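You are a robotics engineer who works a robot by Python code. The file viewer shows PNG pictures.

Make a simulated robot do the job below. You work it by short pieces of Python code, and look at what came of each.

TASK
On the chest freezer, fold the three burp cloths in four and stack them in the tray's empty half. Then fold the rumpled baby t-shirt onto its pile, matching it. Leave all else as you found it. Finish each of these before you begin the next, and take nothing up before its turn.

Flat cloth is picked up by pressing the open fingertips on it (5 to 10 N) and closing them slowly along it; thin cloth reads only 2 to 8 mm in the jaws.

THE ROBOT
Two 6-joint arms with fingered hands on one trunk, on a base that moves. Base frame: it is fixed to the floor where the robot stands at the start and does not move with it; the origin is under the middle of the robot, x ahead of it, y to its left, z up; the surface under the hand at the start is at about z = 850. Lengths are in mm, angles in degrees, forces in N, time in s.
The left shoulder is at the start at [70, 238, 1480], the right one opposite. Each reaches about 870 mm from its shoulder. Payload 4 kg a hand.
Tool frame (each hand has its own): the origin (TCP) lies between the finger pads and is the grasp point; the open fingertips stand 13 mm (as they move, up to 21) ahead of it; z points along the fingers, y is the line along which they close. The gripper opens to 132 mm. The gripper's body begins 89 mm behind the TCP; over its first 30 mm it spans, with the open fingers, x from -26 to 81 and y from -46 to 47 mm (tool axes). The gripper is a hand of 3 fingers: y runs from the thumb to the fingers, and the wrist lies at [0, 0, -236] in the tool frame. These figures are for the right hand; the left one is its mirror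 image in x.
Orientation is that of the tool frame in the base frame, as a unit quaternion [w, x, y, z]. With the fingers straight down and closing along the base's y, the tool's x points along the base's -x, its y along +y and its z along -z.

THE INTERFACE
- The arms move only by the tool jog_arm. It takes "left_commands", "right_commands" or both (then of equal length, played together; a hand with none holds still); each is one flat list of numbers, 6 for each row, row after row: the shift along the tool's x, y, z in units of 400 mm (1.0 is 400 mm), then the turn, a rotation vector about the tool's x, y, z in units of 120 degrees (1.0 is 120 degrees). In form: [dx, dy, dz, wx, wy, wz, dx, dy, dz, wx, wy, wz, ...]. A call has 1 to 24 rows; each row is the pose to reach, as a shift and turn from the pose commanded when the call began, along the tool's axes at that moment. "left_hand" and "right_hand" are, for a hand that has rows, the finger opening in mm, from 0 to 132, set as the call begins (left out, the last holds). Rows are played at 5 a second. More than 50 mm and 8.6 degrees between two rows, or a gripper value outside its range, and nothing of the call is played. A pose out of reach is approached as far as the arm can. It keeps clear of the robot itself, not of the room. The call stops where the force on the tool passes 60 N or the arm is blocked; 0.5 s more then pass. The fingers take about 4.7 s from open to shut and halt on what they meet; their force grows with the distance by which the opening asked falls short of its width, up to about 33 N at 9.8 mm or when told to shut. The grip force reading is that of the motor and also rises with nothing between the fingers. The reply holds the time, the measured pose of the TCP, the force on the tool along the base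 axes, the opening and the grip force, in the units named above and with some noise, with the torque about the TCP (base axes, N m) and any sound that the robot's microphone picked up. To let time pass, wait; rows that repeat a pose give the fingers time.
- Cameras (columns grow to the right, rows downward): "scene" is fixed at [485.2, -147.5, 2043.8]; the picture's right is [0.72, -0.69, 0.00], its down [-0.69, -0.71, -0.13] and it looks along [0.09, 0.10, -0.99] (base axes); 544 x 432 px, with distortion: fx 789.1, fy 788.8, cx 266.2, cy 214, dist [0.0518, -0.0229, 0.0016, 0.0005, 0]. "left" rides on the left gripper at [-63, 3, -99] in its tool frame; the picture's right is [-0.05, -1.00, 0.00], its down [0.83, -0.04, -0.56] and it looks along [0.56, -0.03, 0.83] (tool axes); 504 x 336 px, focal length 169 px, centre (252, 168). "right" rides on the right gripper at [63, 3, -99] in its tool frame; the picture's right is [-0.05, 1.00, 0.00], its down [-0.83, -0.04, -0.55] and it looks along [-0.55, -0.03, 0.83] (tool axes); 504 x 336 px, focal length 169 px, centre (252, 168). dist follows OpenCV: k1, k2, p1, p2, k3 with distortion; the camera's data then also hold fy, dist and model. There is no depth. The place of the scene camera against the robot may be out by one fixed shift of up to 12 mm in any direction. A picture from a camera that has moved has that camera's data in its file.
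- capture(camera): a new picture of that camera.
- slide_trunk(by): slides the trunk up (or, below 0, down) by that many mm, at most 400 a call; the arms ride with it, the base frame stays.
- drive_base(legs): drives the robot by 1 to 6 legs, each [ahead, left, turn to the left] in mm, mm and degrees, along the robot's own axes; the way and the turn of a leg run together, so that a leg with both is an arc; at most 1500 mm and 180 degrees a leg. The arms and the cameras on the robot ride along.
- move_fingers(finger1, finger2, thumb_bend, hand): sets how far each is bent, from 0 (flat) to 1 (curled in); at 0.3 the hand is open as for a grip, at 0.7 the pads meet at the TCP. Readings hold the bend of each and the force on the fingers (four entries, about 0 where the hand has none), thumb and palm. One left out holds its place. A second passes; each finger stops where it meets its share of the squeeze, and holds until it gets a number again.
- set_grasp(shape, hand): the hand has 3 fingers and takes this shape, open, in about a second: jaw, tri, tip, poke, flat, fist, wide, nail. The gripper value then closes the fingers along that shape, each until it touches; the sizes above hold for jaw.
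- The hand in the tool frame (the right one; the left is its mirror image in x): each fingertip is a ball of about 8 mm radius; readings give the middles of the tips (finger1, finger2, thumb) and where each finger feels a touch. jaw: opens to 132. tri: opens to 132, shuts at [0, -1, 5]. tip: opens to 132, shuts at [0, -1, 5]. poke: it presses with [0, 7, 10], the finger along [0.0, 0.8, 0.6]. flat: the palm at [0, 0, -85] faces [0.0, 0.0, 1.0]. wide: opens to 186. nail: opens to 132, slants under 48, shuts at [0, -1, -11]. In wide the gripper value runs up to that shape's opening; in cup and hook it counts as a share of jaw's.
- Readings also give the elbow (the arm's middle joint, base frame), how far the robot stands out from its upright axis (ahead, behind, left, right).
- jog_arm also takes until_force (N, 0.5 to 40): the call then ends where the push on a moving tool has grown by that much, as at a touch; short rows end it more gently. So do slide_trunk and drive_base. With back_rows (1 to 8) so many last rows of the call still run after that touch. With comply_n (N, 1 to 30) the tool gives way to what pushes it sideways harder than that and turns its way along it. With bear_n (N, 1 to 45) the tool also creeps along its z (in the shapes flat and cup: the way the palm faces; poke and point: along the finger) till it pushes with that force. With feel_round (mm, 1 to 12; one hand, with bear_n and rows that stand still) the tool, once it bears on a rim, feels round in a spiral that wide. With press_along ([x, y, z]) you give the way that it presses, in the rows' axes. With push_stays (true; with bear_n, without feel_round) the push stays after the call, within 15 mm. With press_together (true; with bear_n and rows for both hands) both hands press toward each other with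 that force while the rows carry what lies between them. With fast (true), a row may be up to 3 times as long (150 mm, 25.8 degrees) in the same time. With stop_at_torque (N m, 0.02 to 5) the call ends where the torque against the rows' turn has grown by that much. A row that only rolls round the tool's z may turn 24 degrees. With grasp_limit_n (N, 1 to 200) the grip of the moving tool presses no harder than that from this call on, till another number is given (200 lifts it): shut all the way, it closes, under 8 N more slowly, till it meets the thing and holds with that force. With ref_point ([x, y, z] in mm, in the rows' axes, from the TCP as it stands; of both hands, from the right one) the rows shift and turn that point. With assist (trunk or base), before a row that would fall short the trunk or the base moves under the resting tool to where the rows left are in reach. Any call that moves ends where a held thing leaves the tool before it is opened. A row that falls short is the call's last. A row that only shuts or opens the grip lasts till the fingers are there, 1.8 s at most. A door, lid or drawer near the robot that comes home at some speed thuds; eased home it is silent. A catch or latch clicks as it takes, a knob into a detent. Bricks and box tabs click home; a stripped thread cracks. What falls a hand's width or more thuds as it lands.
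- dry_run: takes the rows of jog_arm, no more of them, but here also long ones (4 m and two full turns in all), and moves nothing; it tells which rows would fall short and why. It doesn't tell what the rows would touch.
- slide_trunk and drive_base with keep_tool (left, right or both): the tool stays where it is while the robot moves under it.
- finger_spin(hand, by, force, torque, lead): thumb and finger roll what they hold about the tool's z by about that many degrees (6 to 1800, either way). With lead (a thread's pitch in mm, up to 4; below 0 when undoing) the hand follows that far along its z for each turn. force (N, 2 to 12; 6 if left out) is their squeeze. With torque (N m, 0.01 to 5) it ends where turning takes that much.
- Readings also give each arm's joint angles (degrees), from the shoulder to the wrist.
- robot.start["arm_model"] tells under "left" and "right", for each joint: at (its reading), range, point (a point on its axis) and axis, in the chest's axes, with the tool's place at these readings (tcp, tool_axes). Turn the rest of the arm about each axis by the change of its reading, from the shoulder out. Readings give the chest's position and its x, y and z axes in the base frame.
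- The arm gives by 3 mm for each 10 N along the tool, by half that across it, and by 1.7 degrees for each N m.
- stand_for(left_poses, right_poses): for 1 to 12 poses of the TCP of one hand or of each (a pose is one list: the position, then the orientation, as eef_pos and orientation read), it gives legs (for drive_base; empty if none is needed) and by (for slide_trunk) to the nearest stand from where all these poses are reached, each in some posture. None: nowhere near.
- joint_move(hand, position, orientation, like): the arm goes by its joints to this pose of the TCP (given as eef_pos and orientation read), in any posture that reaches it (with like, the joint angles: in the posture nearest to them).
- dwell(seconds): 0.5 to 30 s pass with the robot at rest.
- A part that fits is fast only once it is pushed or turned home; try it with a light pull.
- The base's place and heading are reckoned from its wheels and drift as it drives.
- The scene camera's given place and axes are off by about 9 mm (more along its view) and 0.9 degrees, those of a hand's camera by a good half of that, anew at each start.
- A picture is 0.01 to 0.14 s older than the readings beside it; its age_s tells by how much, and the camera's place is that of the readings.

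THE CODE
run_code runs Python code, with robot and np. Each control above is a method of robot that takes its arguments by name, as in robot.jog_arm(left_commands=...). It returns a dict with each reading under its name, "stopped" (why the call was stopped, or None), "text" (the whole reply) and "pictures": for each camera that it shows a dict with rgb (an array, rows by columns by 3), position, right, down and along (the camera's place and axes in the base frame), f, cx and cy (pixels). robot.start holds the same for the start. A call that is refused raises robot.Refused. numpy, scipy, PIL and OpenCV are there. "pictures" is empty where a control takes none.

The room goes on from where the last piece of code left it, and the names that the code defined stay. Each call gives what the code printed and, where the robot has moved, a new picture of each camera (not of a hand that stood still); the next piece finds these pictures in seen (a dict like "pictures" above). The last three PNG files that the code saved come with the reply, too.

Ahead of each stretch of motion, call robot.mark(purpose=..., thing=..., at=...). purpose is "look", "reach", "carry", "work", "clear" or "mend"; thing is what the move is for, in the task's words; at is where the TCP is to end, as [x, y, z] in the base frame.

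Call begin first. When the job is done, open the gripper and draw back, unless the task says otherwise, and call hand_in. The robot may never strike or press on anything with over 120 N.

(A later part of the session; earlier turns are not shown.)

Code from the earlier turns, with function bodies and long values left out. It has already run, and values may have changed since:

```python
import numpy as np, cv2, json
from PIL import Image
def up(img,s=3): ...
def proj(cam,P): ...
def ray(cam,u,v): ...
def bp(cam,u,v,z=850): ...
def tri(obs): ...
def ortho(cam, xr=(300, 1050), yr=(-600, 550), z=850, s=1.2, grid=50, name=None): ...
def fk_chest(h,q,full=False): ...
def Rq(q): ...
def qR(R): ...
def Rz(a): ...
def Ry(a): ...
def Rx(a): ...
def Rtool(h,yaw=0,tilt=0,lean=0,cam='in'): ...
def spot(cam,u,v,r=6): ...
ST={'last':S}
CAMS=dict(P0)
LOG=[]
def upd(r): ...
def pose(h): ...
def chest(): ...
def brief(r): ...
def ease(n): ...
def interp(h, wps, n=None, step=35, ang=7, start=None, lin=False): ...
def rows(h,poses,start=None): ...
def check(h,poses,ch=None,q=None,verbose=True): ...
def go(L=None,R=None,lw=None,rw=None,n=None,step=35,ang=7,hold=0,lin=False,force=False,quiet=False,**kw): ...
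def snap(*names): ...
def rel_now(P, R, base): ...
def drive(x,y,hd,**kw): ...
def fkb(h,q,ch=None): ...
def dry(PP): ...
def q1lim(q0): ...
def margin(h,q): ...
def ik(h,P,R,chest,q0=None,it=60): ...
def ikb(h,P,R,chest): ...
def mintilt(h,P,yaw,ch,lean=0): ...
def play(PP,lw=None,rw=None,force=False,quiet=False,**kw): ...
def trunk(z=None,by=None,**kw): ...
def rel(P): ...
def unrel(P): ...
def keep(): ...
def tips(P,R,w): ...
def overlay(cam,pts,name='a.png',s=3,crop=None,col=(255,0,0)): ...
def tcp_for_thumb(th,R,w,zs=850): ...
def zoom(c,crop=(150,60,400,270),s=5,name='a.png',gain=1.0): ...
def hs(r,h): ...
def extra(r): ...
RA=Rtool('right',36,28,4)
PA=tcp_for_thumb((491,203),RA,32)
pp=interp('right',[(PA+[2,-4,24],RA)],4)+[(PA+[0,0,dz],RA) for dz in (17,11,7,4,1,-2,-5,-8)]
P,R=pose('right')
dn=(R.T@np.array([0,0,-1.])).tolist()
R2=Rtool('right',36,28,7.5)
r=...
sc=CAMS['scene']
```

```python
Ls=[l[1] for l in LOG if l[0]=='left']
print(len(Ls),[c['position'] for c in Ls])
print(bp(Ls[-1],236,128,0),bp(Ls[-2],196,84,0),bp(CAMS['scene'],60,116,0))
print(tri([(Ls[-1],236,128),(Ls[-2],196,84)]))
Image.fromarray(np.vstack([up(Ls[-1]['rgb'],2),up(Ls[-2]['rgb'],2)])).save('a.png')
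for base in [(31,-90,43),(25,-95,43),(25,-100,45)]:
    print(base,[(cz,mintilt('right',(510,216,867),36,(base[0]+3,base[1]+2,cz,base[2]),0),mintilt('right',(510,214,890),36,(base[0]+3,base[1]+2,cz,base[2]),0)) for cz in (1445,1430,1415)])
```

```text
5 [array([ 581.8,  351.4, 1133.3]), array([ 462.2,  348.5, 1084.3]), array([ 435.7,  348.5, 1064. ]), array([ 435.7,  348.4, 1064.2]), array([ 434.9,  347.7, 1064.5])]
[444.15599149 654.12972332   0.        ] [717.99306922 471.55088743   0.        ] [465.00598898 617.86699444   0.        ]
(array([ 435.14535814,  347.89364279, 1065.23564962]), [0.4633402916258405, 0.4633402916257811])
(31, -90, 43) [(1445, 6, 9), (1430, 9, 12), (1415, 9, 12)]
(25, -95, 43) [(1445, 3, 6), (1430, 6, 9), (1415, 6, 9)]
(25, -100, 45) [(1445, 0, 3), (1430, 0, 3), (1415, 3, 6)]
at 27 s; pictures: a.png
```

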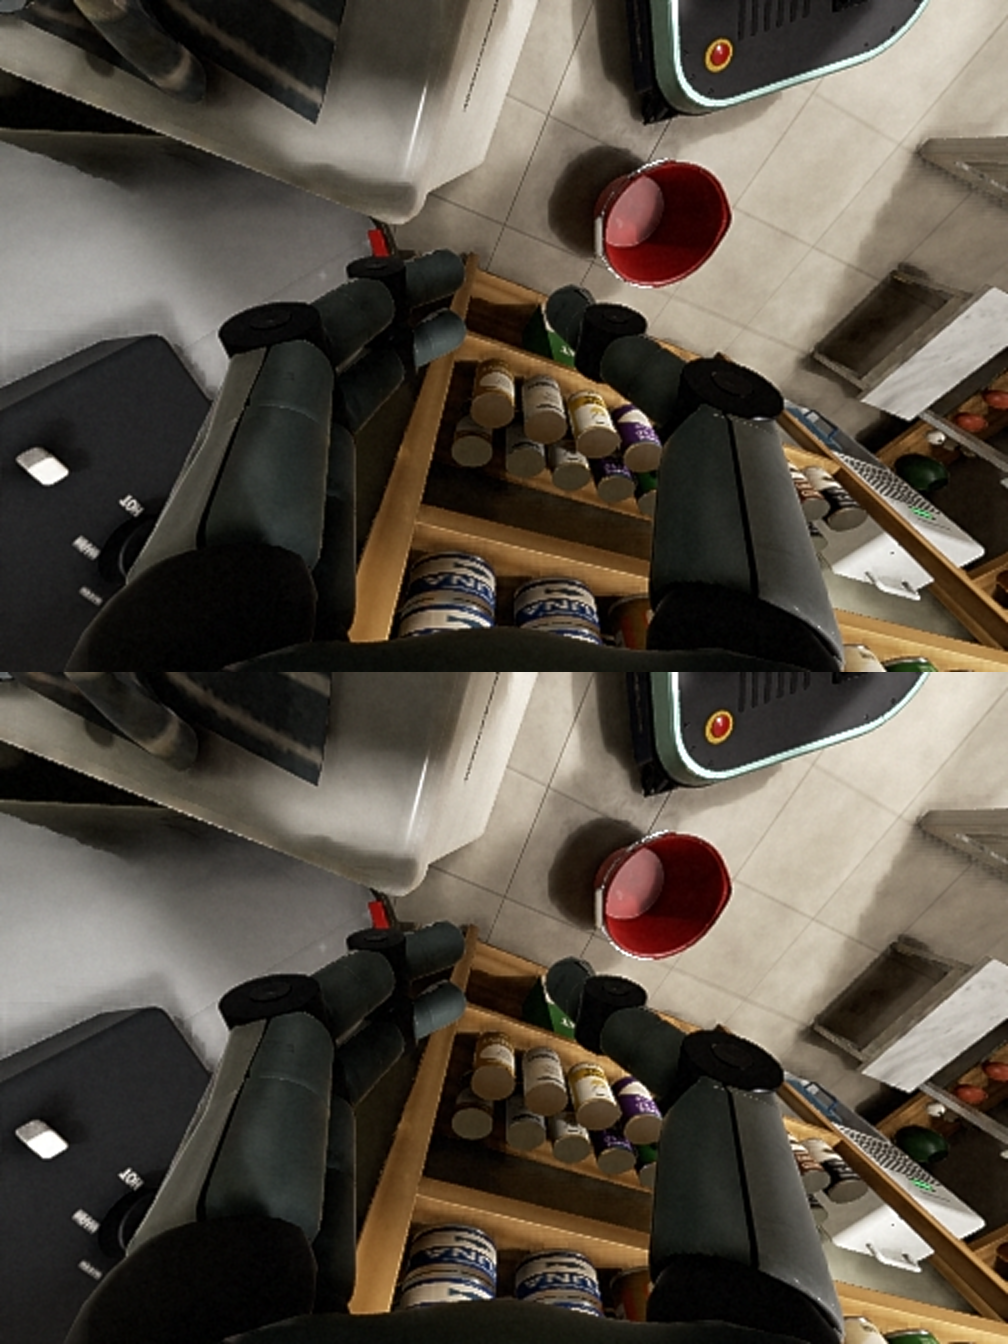

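```python
P,R=pose('right')
robot.mark(purpose='mend',thing='blue burp cloth',at=(P+[0,-6,30]).tolist())
r=play({'right':[(P-10*R[:,2],R),(P-24*R[:,2],R),(P-34*R[:,2],R)]},quiet=True)
r=drive(25,-97,44,keep_tool='right')
RA=Rtool('right',25,6,0)
r=go(R=[((507,212,893),RA)],rw=40); hs(r,'right')
snap('right'); zoom('right',gain=1.3,crop=(120,40,420,270),s=4)
ortho(CAMS['right'],xr=(450,700),yr=(110,400),s=4,grid=20,name='b.png');
```

```text
t 31.1 stopped None
  left [314.7, 457.6, 959.2] F [-0.3, 0.0, -0.1] w 27.2 gf 0.2 q [35.5, -2.0, 0.0, 61.7, 3.2, -98.9, -18.1]
  right [519.9, 199.7, 895.0] F [-0.2, 0.6, 0.3] w 14.2 gf 0.0 q [19.3, -0.5, 0.0, 70.1, 26.8, -79.4, 3.3]
[25.0, -95.9, 43.8] [28.4, -94.2, 1430.1]
NOTE ["right joints allow a turn about the tool's z of: [140.0, -190.0]"]
t 32.5 stopped None
  left [314.4, 458.0, 959.1] F [-0.4, 0.1, -0.1] w 27.2 gf 0.0 q [35.4, -2.0, 0.0, 61.8, 3.2, -98.9, -18.1]
  right [506.7, 212.1, 893.5] F [0.0, -0.2, 0.1] w 39.3 gf 0.0 q [26.8, -12.1, 0.0, 61.9, -5.2, -86.8, 24.3]
right [506.7, 212.1, 893.5] F [0.0, -0.2, 0.1] w 39.3 gf 0.0 ff [0.0, 0.0, 0.1, 0.1, 0.1, 0.0] tips [[12.0, 27.3, 4.2], [-12.1, 27.9, 4.6], [-0.3, -29.9, 4.2]] touch None
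at 33 s; pictures: scene, right, left, a.png, b.png
```

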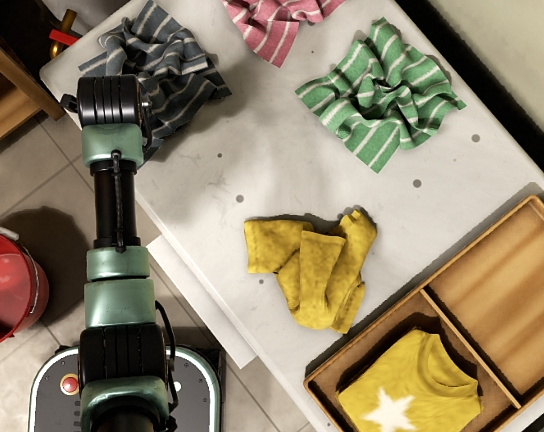

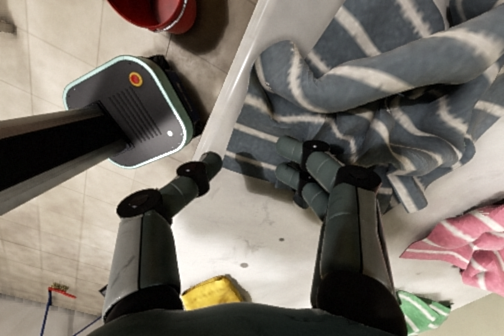

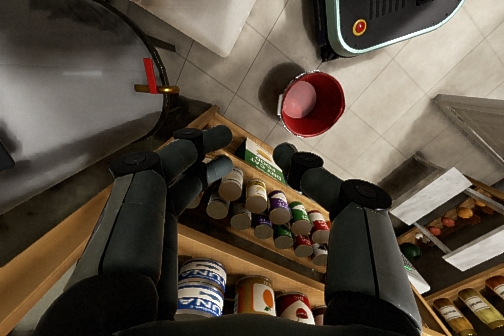

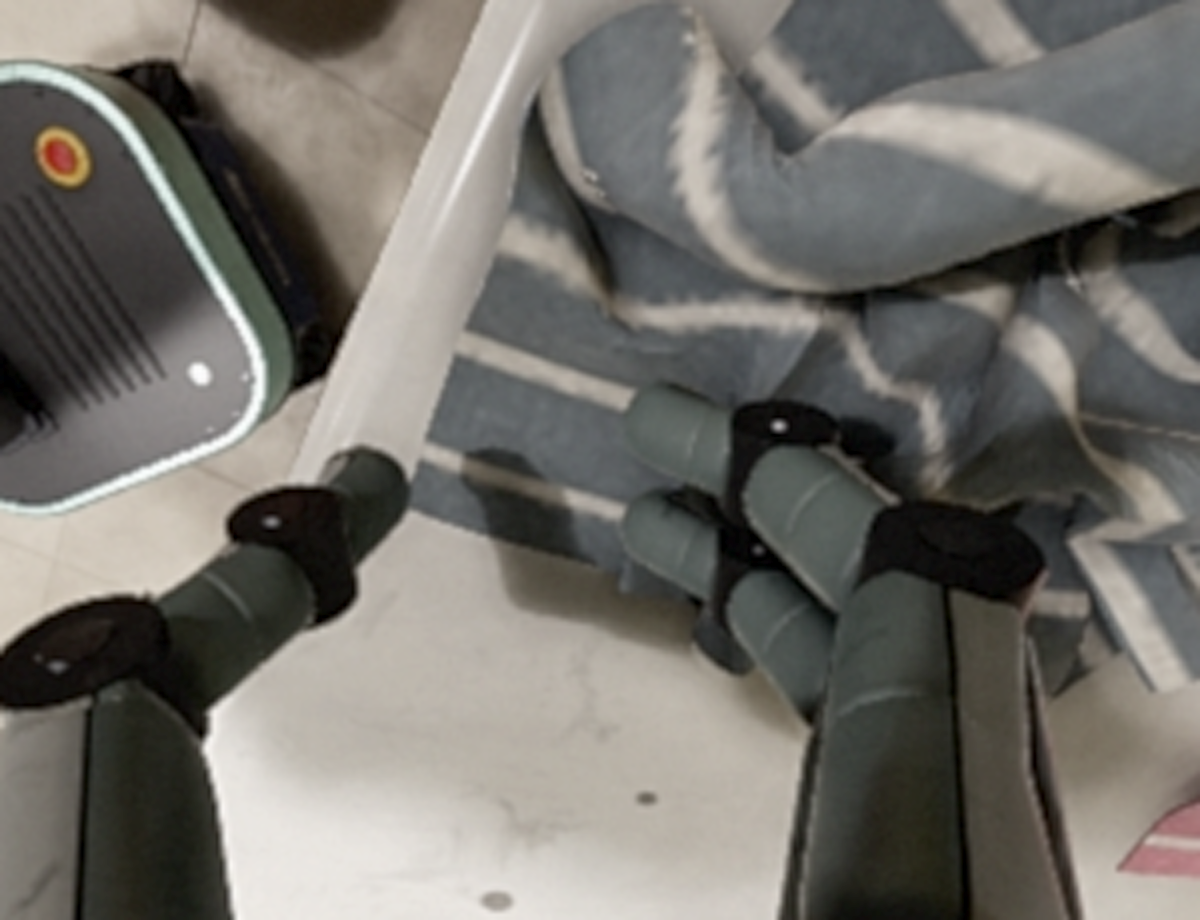

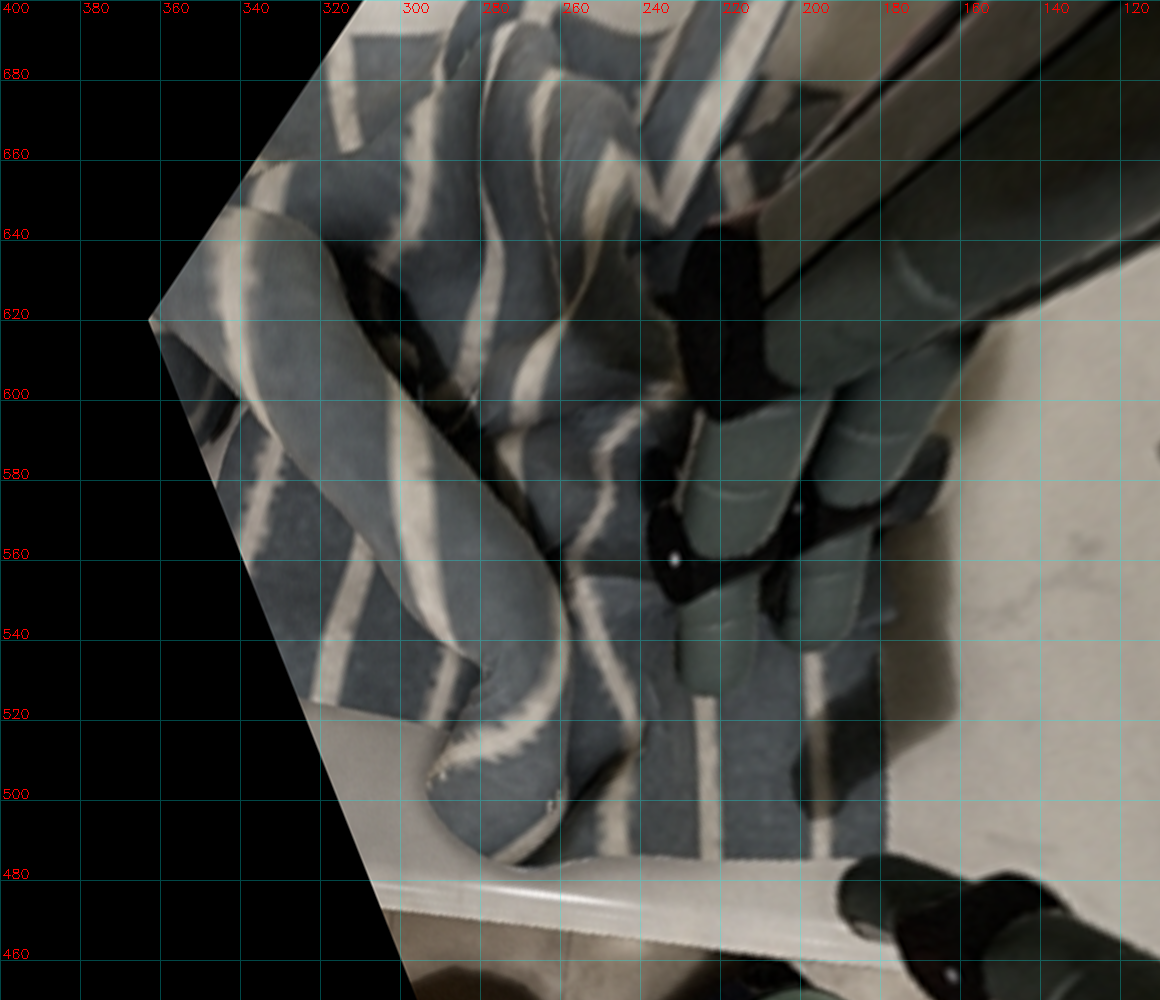

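```python
keep()
def cam_tool(h,cam,L):
    P=np.array(L[h+'_eef_pos']);R=Rq(L[h+'_orientation'])
    return dict(cam,position=R.T@(cam['position']-P),right=R.T@cam['right'],down=R.T@cam['down'],along=R.T@cam['along'])
ct=cam_tool('right',CAMS['right'],ST['last']); print({k:np.round(v,3) for k,v in ct.items() if k in('position','right','down','along')})
for (u,v),x in zip([(284.9,144.3),(284.2,170.8),(213.6,160.8)],(12,-12,0)):
    d=ray(ct,u,v); 
    for zz in (4.5,7):
        t=(zz-ct['position'][2])/d[2]; print('R',zz,(ct['position']+t*d).round(1),round(t))
print(ST['last']['right_fingertips'])
cl=cam_tool('left',CAMS['left'],ST['last']); print({k:np.round(v,3) for k,v in cl.items() if k in('position','right','down','along')})
print(proj(cl,np.array(ST['last']['left_fingertips'])),ST['last']['left_fingertips'])
im=zoom(Ls[0],crop=(160,100,360,220),s=7,gain=1.8,name='a.png')
im=zoom('right',crop=(160,100,360,220),s=7,gain=1.4,name='b.png')
```

```text
{'position': array([ 63.163,   3.208, -98.835]), 'right': array([-0.053,  0.999,  0.001]), 'down': array([-0.831, -0.044, -0.554]), 'along': array([-0.553, -0.031,  0.833])}
R 4.5 [12.4 22.5  4.5] 117
R 7 [11.2 23.   7. ] 120
R 4.5 [-9.3 23.2  4.5] 128
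R 7 [-11.   23.6   7. ] 131
R 4.5 [  2.1 -27.6   4.5] 124
R 7 [  0.6 -28.4   7. ] 127
[[12.0, 27.3, 4.2], [-12.1, 27.9, 4.6], [-0.3, -29.9, 4.2]]
{'position': array([-62.086,   2.501, -99.711]), 'right': array([-0.049, -0.999, -0.001]), 'down': array([ 0.83 , -0.04 , -0.557]), 'along': array([ 0.556, -0.029,  0.831])}
[[218.22805605 143.1427004 ]
 [220.61085384 171.67143891]
 [282.53297208 161.03638155]] [[-11.4, 22.7, 4.5], [12.3, 22.4, 4.7], [0.5, -22.8, 4.4]]
at 33 s; pictures: a.png, b.png
```

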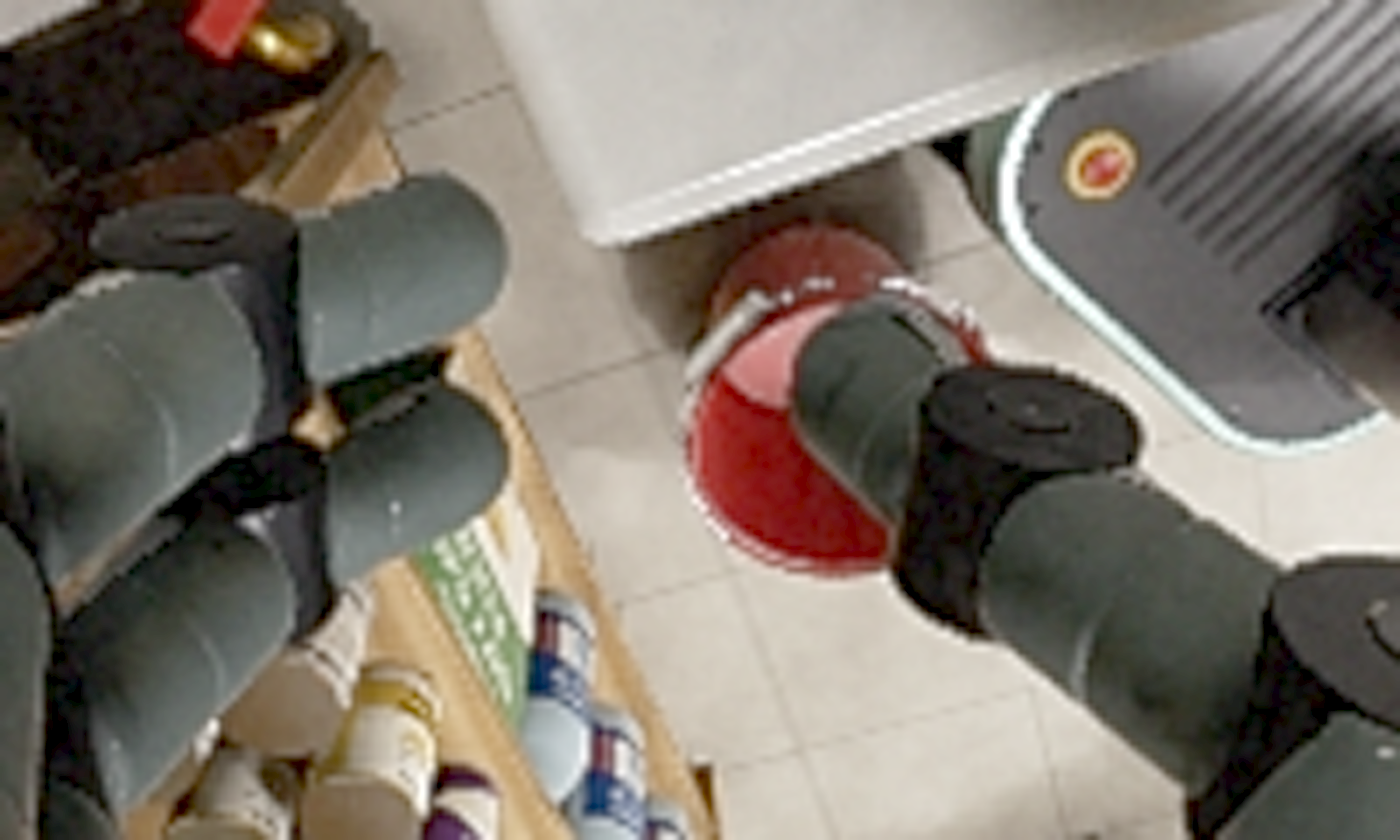

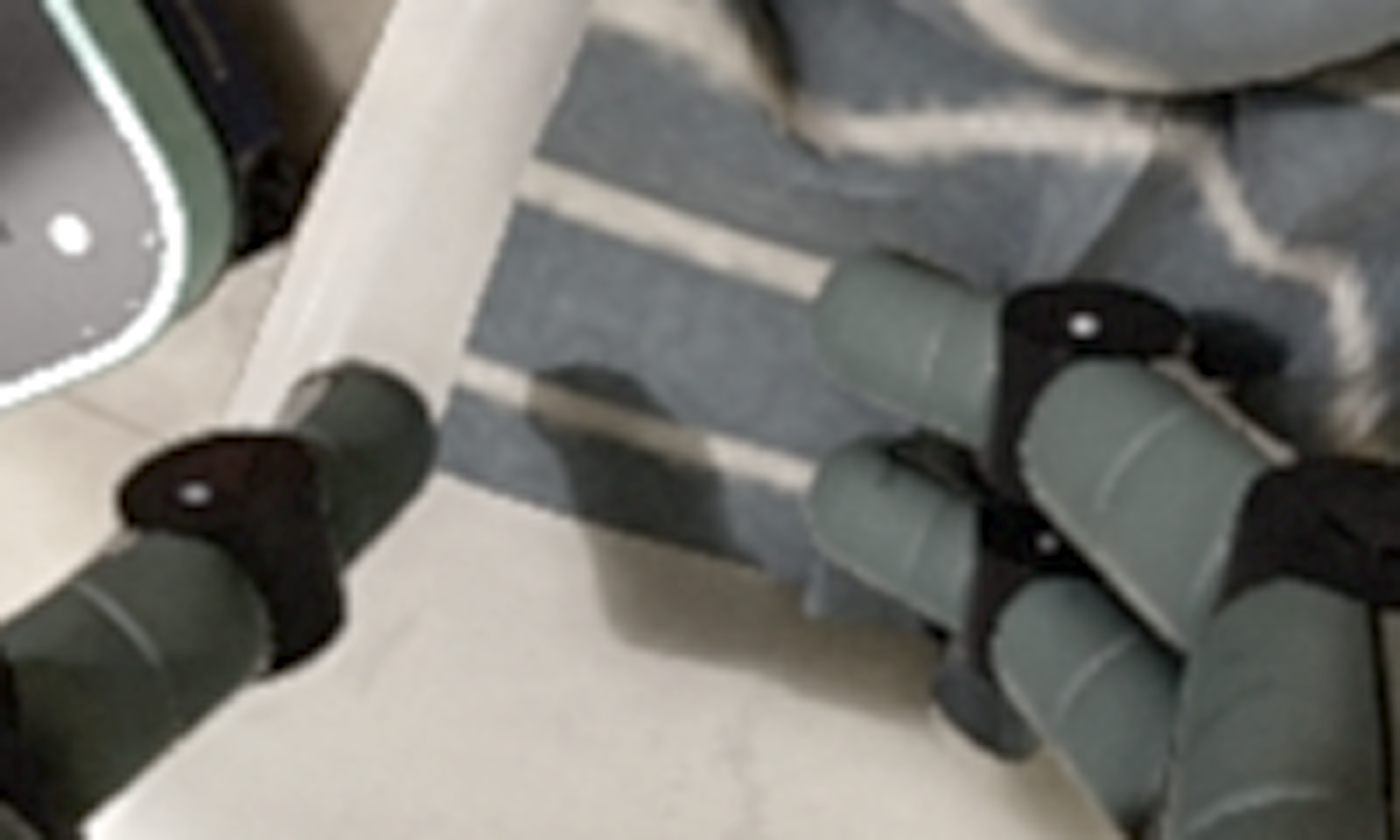

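```python
def touch(h,P,R,w,z_hi=22,F=4,bear=9,pre=None):
    pp=interp(h,(pre or [])+[(P+[0,0,z_hi],R)])+[(P+[0,0,dz],R) for dz in np.arange(z_hi-6,-9,-4.5)]
    r=play({h:pp},until_force=F,quiet=True,**{h[0]+'w':w})
    if not r['stopped']: print('no touch')
    Pn,Rn=pose(h); dn=(Rn.T@np.array([0,0,-1.])).tolist()
    r=upd(robot.jog_arm(**{h+'_commands':[0.0]*6*3},bear_n=bear,press_along=dn)); hs(r,h)
    return r
RA=Rtool('right',20,6,0.5);PA=tcp_for_thumb((494,192),RA,34,zs=853)
print(PA,tips(PA,RA,34).round(1))
robot.mark(purpose='reach',thing='blue burp cloth',at=PA.tolist())
r=touch('right',PA,RA,34,z_hi=16)
snap('right'); zoom('right',gain=1.3,crop=(160,80,360,240),s=6);
```

```text
[519.01404782 200.64829769 866.68057391] [[539.3 221.  863.5]
 [547.3 199.  861. ]
 [494.  192.  862.4]]
right [520.1, 201.6, 867.2] F [0.0, -0.5, 7.2] w 34.6 gf 0.0 ff [0.0, 0.0, 0.1, 0.0, 0.1, 0.1] tips [[12.2, 25.1, 5.1], [-11.7, 24.0, 5.9], [0.2, -26.0, 4.5]] touch None
at 36 s; pictures: scene, right, a.png
```

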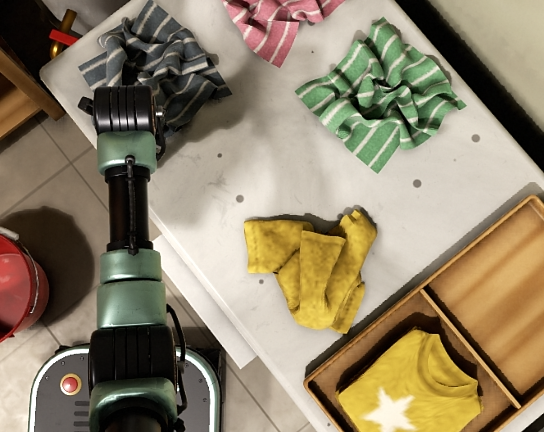

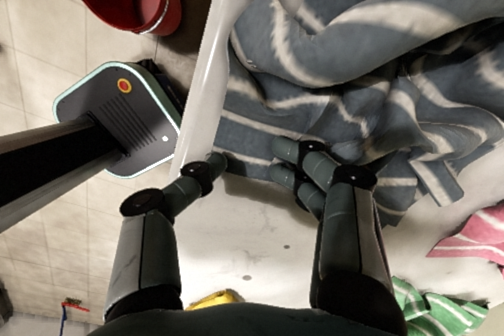

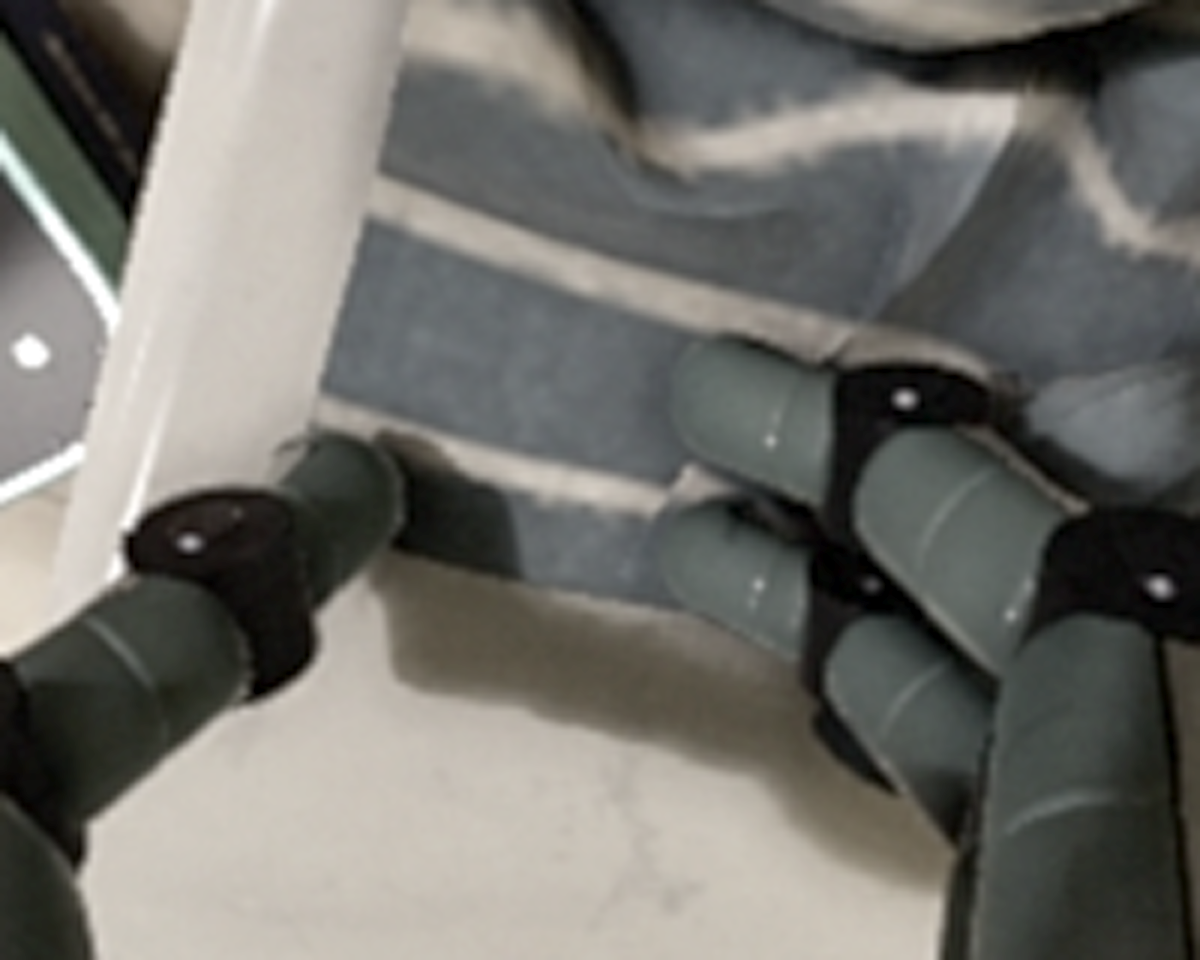

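```python
def squeeze(h,w,n=4,bear=9,R2=None,**kw):
    P,R=pose(h); dn=(R.T@np.array([0,0,-1.])).tolist()
    cmd=[0.0]*6*n if R2 is None else rows(h,interp(h,[(P,R2)],n,lin=True))
    r=upd(robot.jog_arm(**{h+'_commands':cmd,h+'_hand':float(w)},bear_n=bear,press_along=dn,**kw)); hs(r,h); print(extra(r),r['time_s']); return r
robot.mark(purpose='work',thing='blue burp cloth',at=pose('right')[0].tolist())
r=squeeze('right',18,4)
snap('right'); zoom('right',gain=1.3,crop=(160,80,360,240),s=6);
```

```text
right [518.5, 201.9, 866.7] F [-1.7, -0.4, 6.3] w 17.3 gf 0.0 ff [0.1, 0.0, 0.0, 0.1, 0.1, 0.0] tips [[11.4, 16.1, 5.6], [-12.1, 13.4, 3.7], [-0.2, -17.4, 3.9]] touch None
['stopped in row 2 (right hand): the held thing left the tool; the commanded pose is now the measured one'] 37.3
at 37 s; pictures: scene, right, a.png
```

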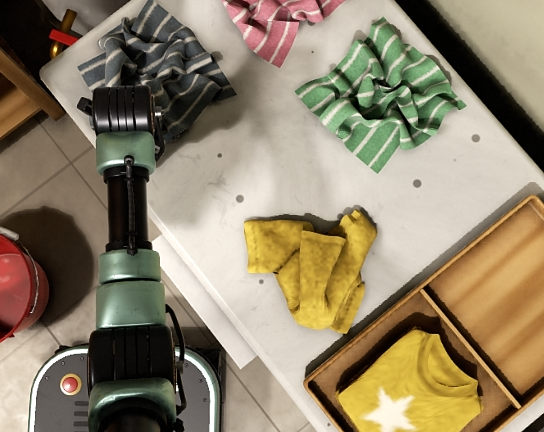

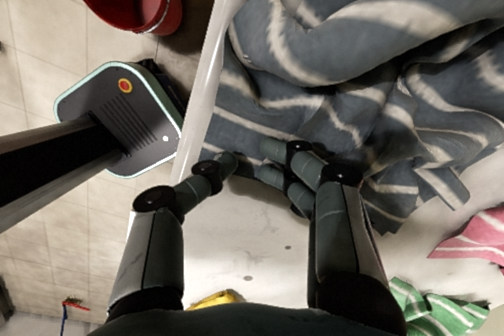

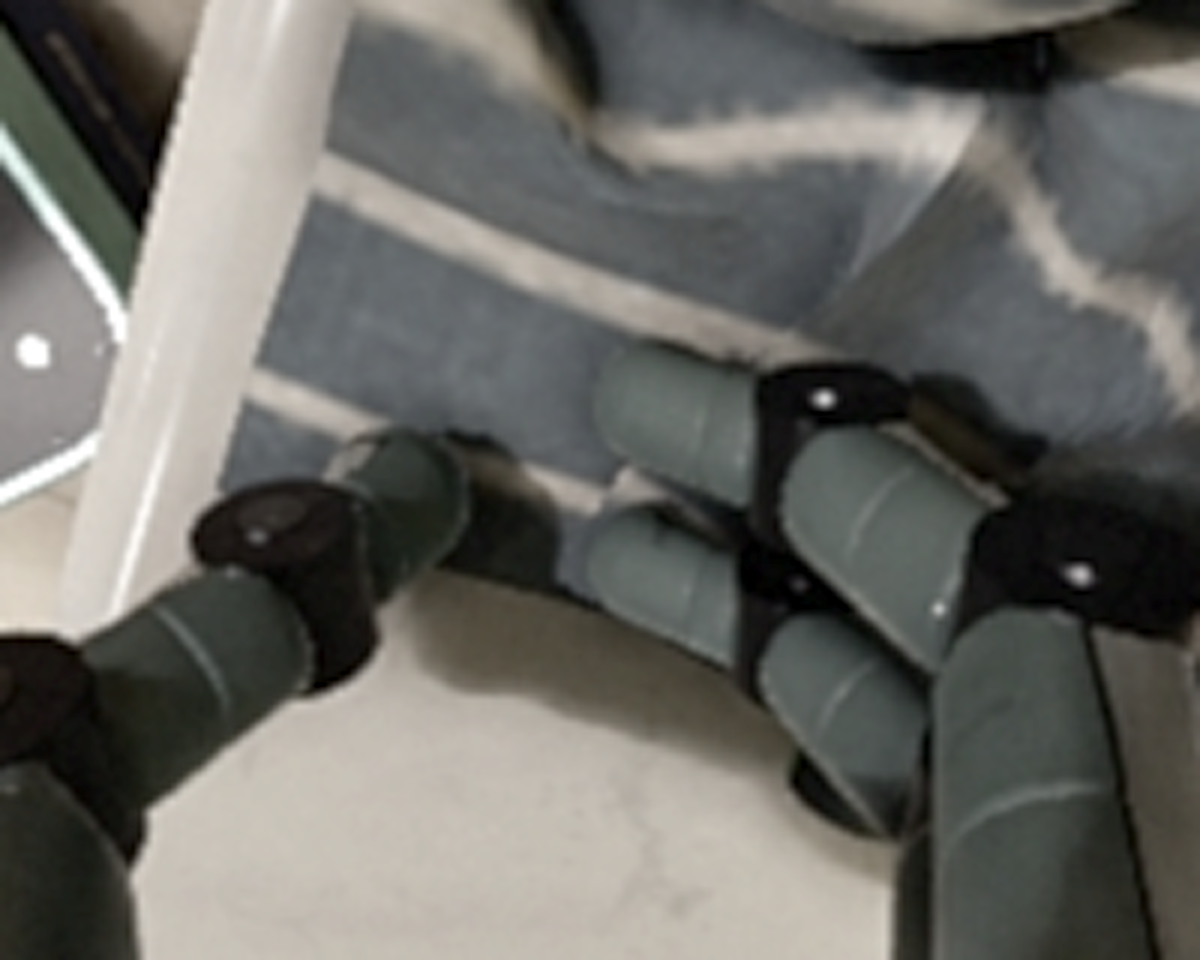

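```python
keep()
for c,cam,L in LOG:
    if c=='right' and 'right_torque' in L:
        R=Rq(L['right_orientation'])
        print(L['time_s'],L['right_eef_pos'],L['right_gripper_width'],'F',L['right_ft_force'],'T',L['right_torque'],'Ttool',(R.T@np.array(L['right_torque'])).round(2))
r=robot.capture(camera='right'); print(r['text'])
```

```text
5.3 [606.7, 75.0, 984.6] 27.0 F [-0.5, 0.4, 0.3] T [-0.06, -0.09, 0.01] Ttool [ 0.04 -0.1  -0.01]
8.2 [525.4, 78.6, 936.1] 27.0 F [0.1, 0.3, 0.0] T [-0.05, 0.01, 0.01] Ttool [ 0.05  0.01 -0.  ]
11.0 [537.8, 201.3, 890.2] 27.0 F [0.2, 0.3, 0.1] T [-0.06, 0.03, 0.03] Ttool [ 0.07 -0.03 -0.01]
13.8 [522.4, 224.8, 868.6] 27.9 F [0.1, 0.7, 1.8] T [-0.18, 0.01, 0.05] Ttool [ 0.13 -0.14 -0.01]
17.9 [521.7, 225.1, 867.4] 0.0 F [0.3, 0.7, 0.5] T [-0.15, 0.04, 0.06] Ttool [ 0.14 -0.09 -0.01]
21.1 [526.8, 213.9, 890.6] 50.7 F [-0.2, 0.6, 0.0] T [-0.11, -0.03, 0.0] Ttool [ 0.04 -0.11  0.01]
24.9 [512.7, 216.8, 869.0] 32.5 F [-0.5, 0.2, 7.0] T [-0.07, -0.17, 0.02] Ttool [-0.07 -0.15 -0.07]
27.2 [512.3, 215.1, 867.1] 13.1 F [-0.9, -0.6, 4.4] T [-0.18, -0.03, 0.02] Ttool [ 0.09 -0.16  0.  ]
27.2 [512.3, 215.1, 867.1] 13.1 F [-0.9, -0.6, 4.4] T [-0.18, -0.03, 0.02] Ttool [ 0.09 -0.16  0.  ]
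32.5 [506.7, 212.1, 893.5] 39.3 F [0.0, -0.2, 0.1] T [0.03, -0.01, 0.0] Ttool [-0.02  0.02 -0.  ]
32.5 [506.7, 212.1, 893.5] 39.3 F [0.0, -0.2, 0.1] T [0.03, -0.01, 0.0] Ttool [-0.02  0.02 -0.  ]
35.8 [520.1, 201.6, 867.2] 34.6 F [0.0, -0.5, 7.2] T [-0.08, -0.19, -0.01] Ttool [-0.15 -0.14 -0.01]
37.3 [518.5, 201.9, 866.7] 17.3 F [-1.7, -0.4, 6.3] T [-0.07, -0.16, -0.02] Ttool [-0.13 -0.12  0.01]
37.3 [518.5, 201.9, 866.7] 17.3 F [-1.7, -0.4, 6.3] T [-0.07, -0.16, -0.02] Ttool [-0.13 -0.12  0.01]
taken
at 38 s; pictures: none, as the robot has not moved
```

```python
T0={'right':np.array([-0.02,0.02,0]),'left':np.zeros(3)}
def cop(r,h):
    R=Rq(r[h+'_orientation']); T=R.T@np.array(r[h+'_torque'])-T0[h]; F=R.T@np.array(r[h+'_ft_force'])
    y=(T[0]+0.014*F[1])/F[2]*1000 if abs(F[2])>1 else np.nan
    print('  cop y',round(y,1),'Ttool',T.round(2),'Ftool',F.round(1)); return y
robot.mark(purpose='mend',thing='blue burp cloth',at=pose('right')[0].tolist())
P,R=pose('right'); dn=(R.T@np.array([0,0,-1.])).tolist()
R2=Rtool('right',20,6,5)
r=upd(robot.jog_arm(right_commands=rows('right',interp('right',[(P,R2)],2,lin=True)+[(P,R2)]*3),bear_n=9,press_along=dn)); hs(r,'right'); cop(r,'right')
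```

```text
right [519.6, 202.1, 867.4] F [-0.6, -0.7, 8.1] w 18.8 gf 0.1 ff [0.1, 0.0, 0.1, 0.0, 0.0, 0.0] tips [[11.4, 16.1, 5.6], [-11.4, 18.5, 6.0], [0.2, -17.3, 3.9]] touch None
  cop y -1.3 Ttool [ 0.01 -0.11 -0.01] Ftool [ 0.4 -0.1 -8.1]
at 39 s; pictures: scene, right
```

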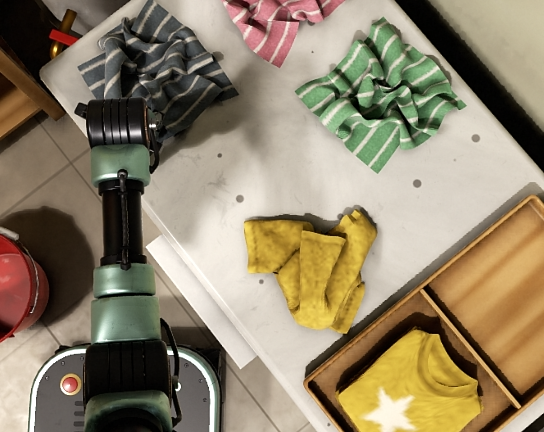

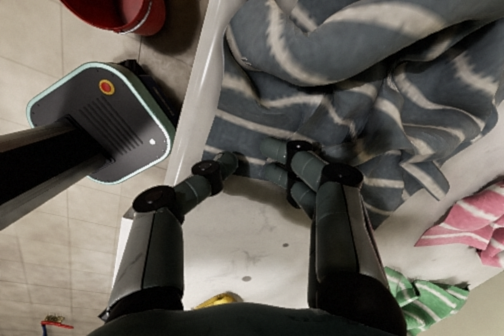

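```python
P,R=pose('right'); dn=(R.T@np.array([0,0,-1.])).tolist()
R2=Rtool('right',20,6,3.3); P2=P+[16,-22,0]
r=upd(robot.jog_arm(right_commands=rows('right',interp('right',[(P2,R2)],6,lin=True)+[(P2,R2)]*2),right_hand=46,bear_n=9,press_along=dn)); hs(r,'right'); cop(r,'right'); print(extra(r))
snap('right'); zoom('right',gain=1.5,crop=(160,80,360,240),s=6)
ortho(CAMS['right'],xr=(450,700),yr=(110,400),s=4,grid=20,name='b.png');
```

```text
right [535.7, 180.4, 863.6] F [-1.0, 0.6, 12.0] w 18.6 gf 1.2 ff [0.0, 0.0, 0.0, 0.0, 0.0, 0.2] tips [[11.7, 12.6, 3.8], [-12.0, 14.5, 2.5], [0.2, -12.3, 1.0]] touch None
  cop y -2.2 Ttool [ 0.03 -0.16 -0.01] Ftool [  2.2  -0.1 -11.9]
[]
at 41 s; pictures: scene, right, a.png, b.png
```

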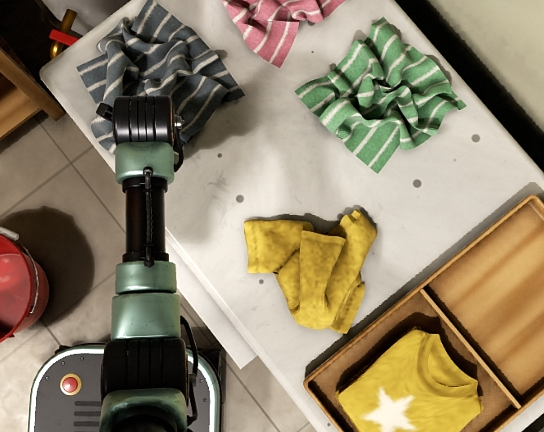

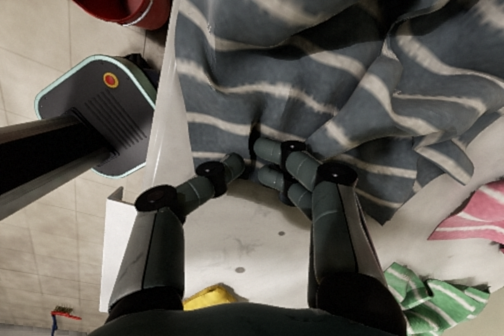

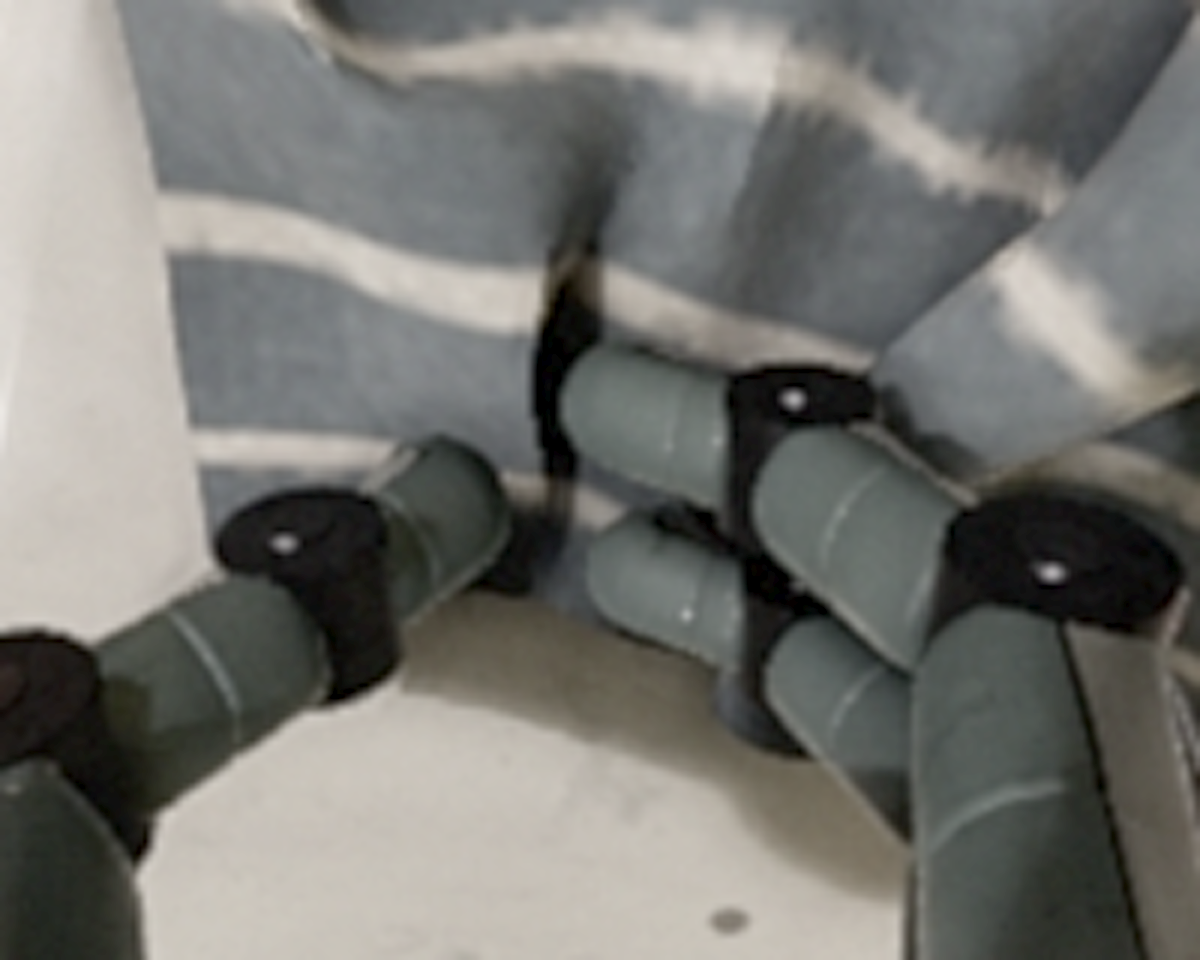

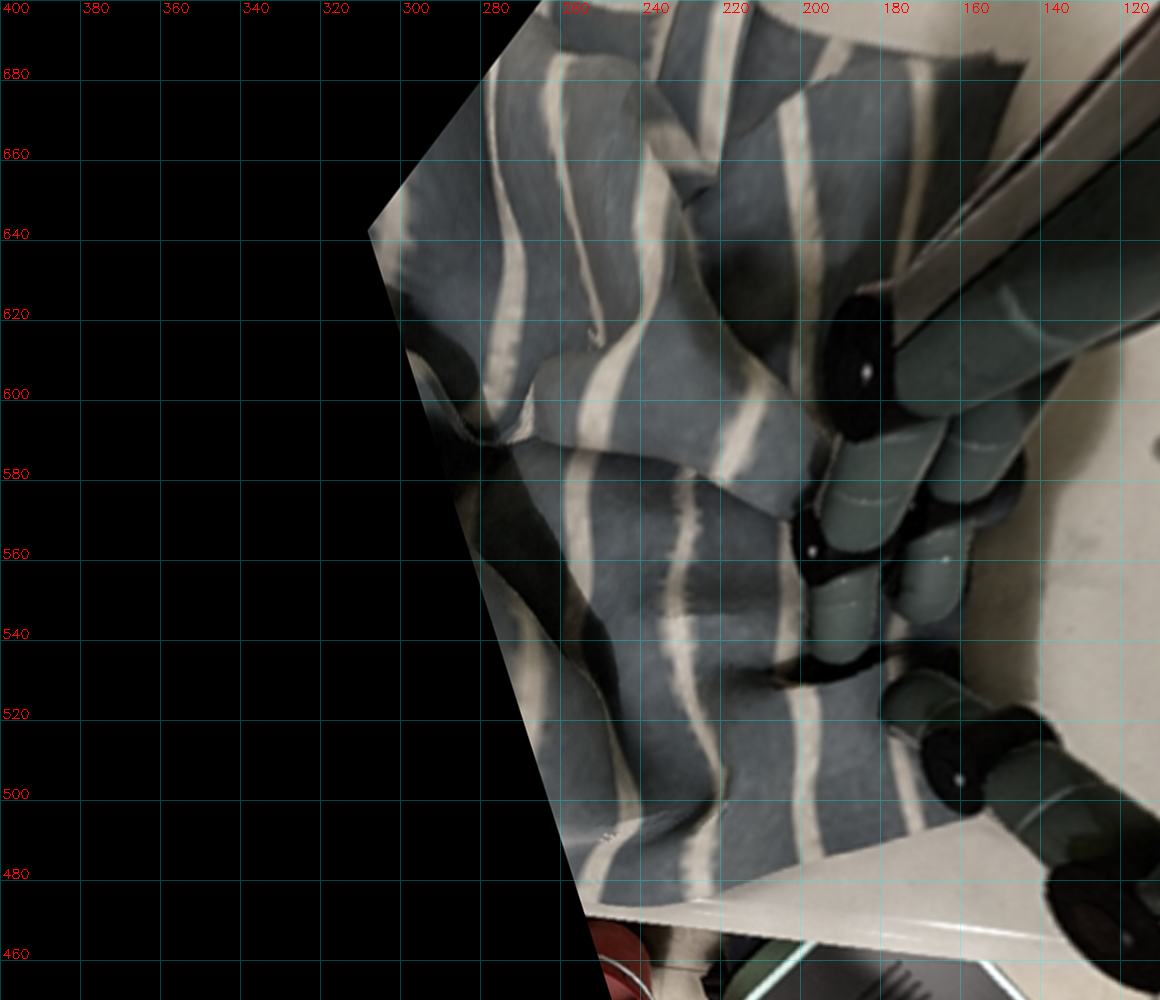

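```python
robot.mark(purpose='work',thing='blue burp cloth',at=pose('right')[0].tolist())
r=squeeze('right',0,7,bear=7); cop(r,'right')
snap('right'); zoom('right',gain=1.5,crop=(160,80,360,240),s=6);
```

```text
right [535.5, 179.8, 863.5] F [-0.2, -0.3, 7.6] w 7.8 gf 33.7 ff [0.1, 0.0, 0.0, 0.0, 0.1, 0.0] tips [[11.7, 4.4, 2.8], [-11.8, 5.3, 0.9], [0.4, -3.2, -0.9]] touch None
[] 43.1
  cop y -7.4 Ttool [ 0.05 -0.08 -0.01] Ftool [ 0.6  0.1 -7.6]
at 43 s; pictures: scene, right, a.png
```

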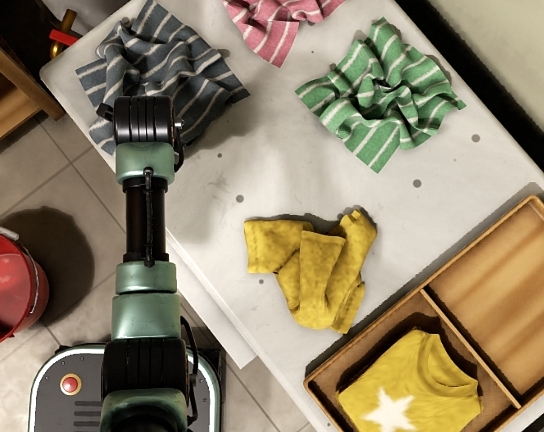

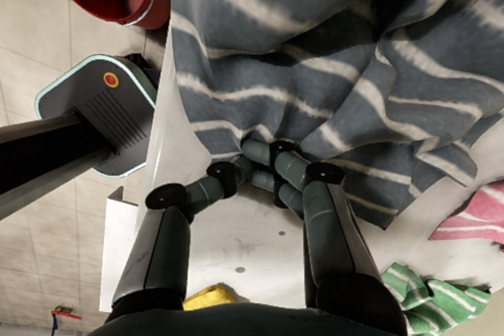

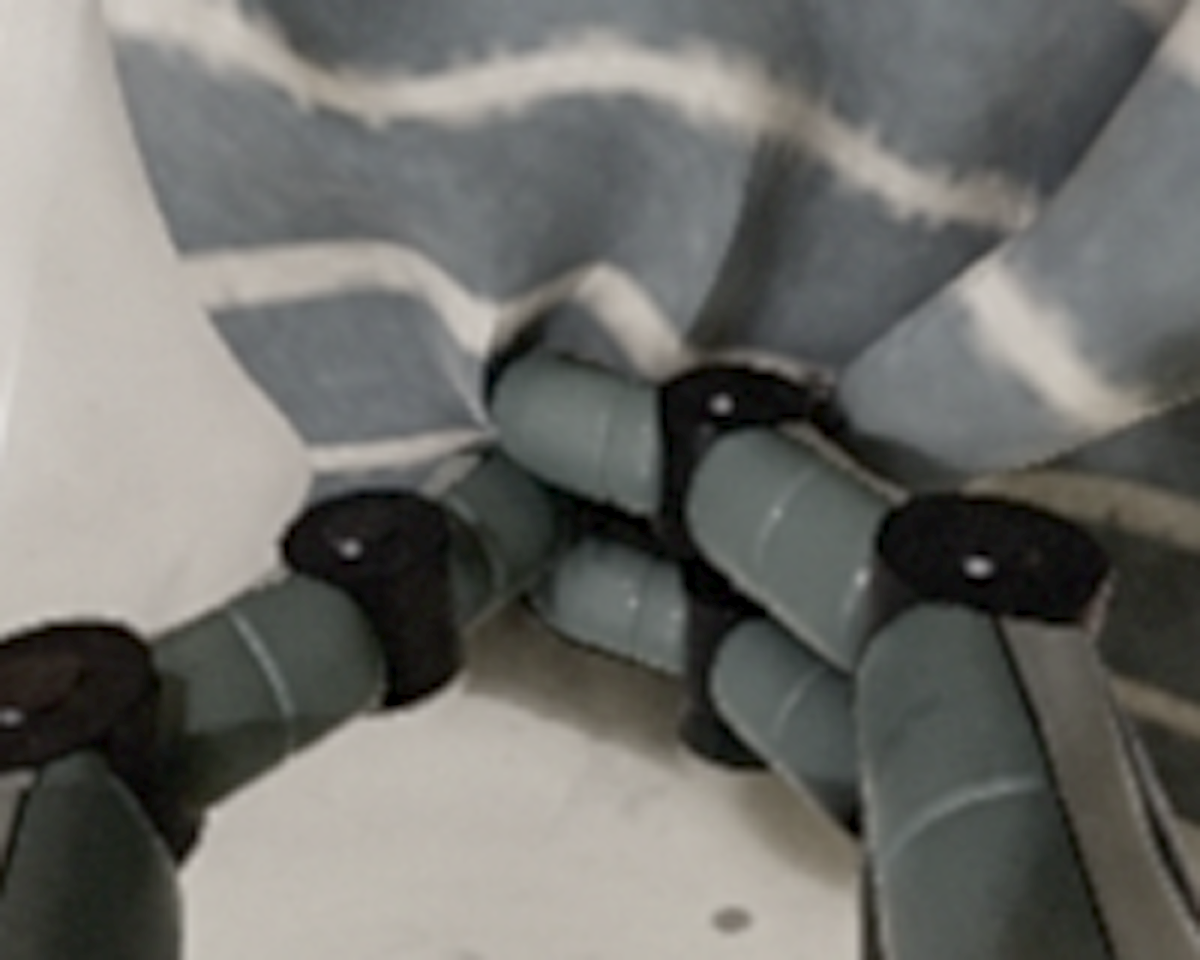

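```python
P,R=pose('right')
robot.mark(purpose='work',thing='blue burp cloth',at=[555,150,905])
r=go(R=[(P+[0,-2,14],None),((550,155,905),Rtool('right',10,8,0))],step=14); hs(r,'right')
snap('right'); zoom('right',gain=1.5,crop=(160,80,360,240),s=6);
```

```text
NOTE ["right joints allow a turn about the tool's z of: [130.0, -200.0]"]
t 45.1 stopped None
  left [314.5, 457.5, 959.4] F [-0.5, 0.2, -0.1] w 27.2 gf 0.0 q [35.5, -2.0, 0.0, 61.7, 3.2, -98.9, -18.1]
  right [549.9, 155.5, 901.4] F [-0.4, 0.1, 0.3] w 5.7 gf 32.8 q [21.7, -4.0, 0.0, 72.4, 2.7, -89.5, 35.1]
right [549.9, 155.5, 901.4] F [-0.4, 0.1, 0.3] w 5.7 gf 32.8 ff [0.0, 0.0, 0.1, 0.0, 0.0, 0.0] tips [[11.7, 4.4, 2.8], [-11.8, 2.7, 0.9], [-0.1, -3.5, -0.1]] touch None
at 45 s; pictures: scene, right, a.png
```

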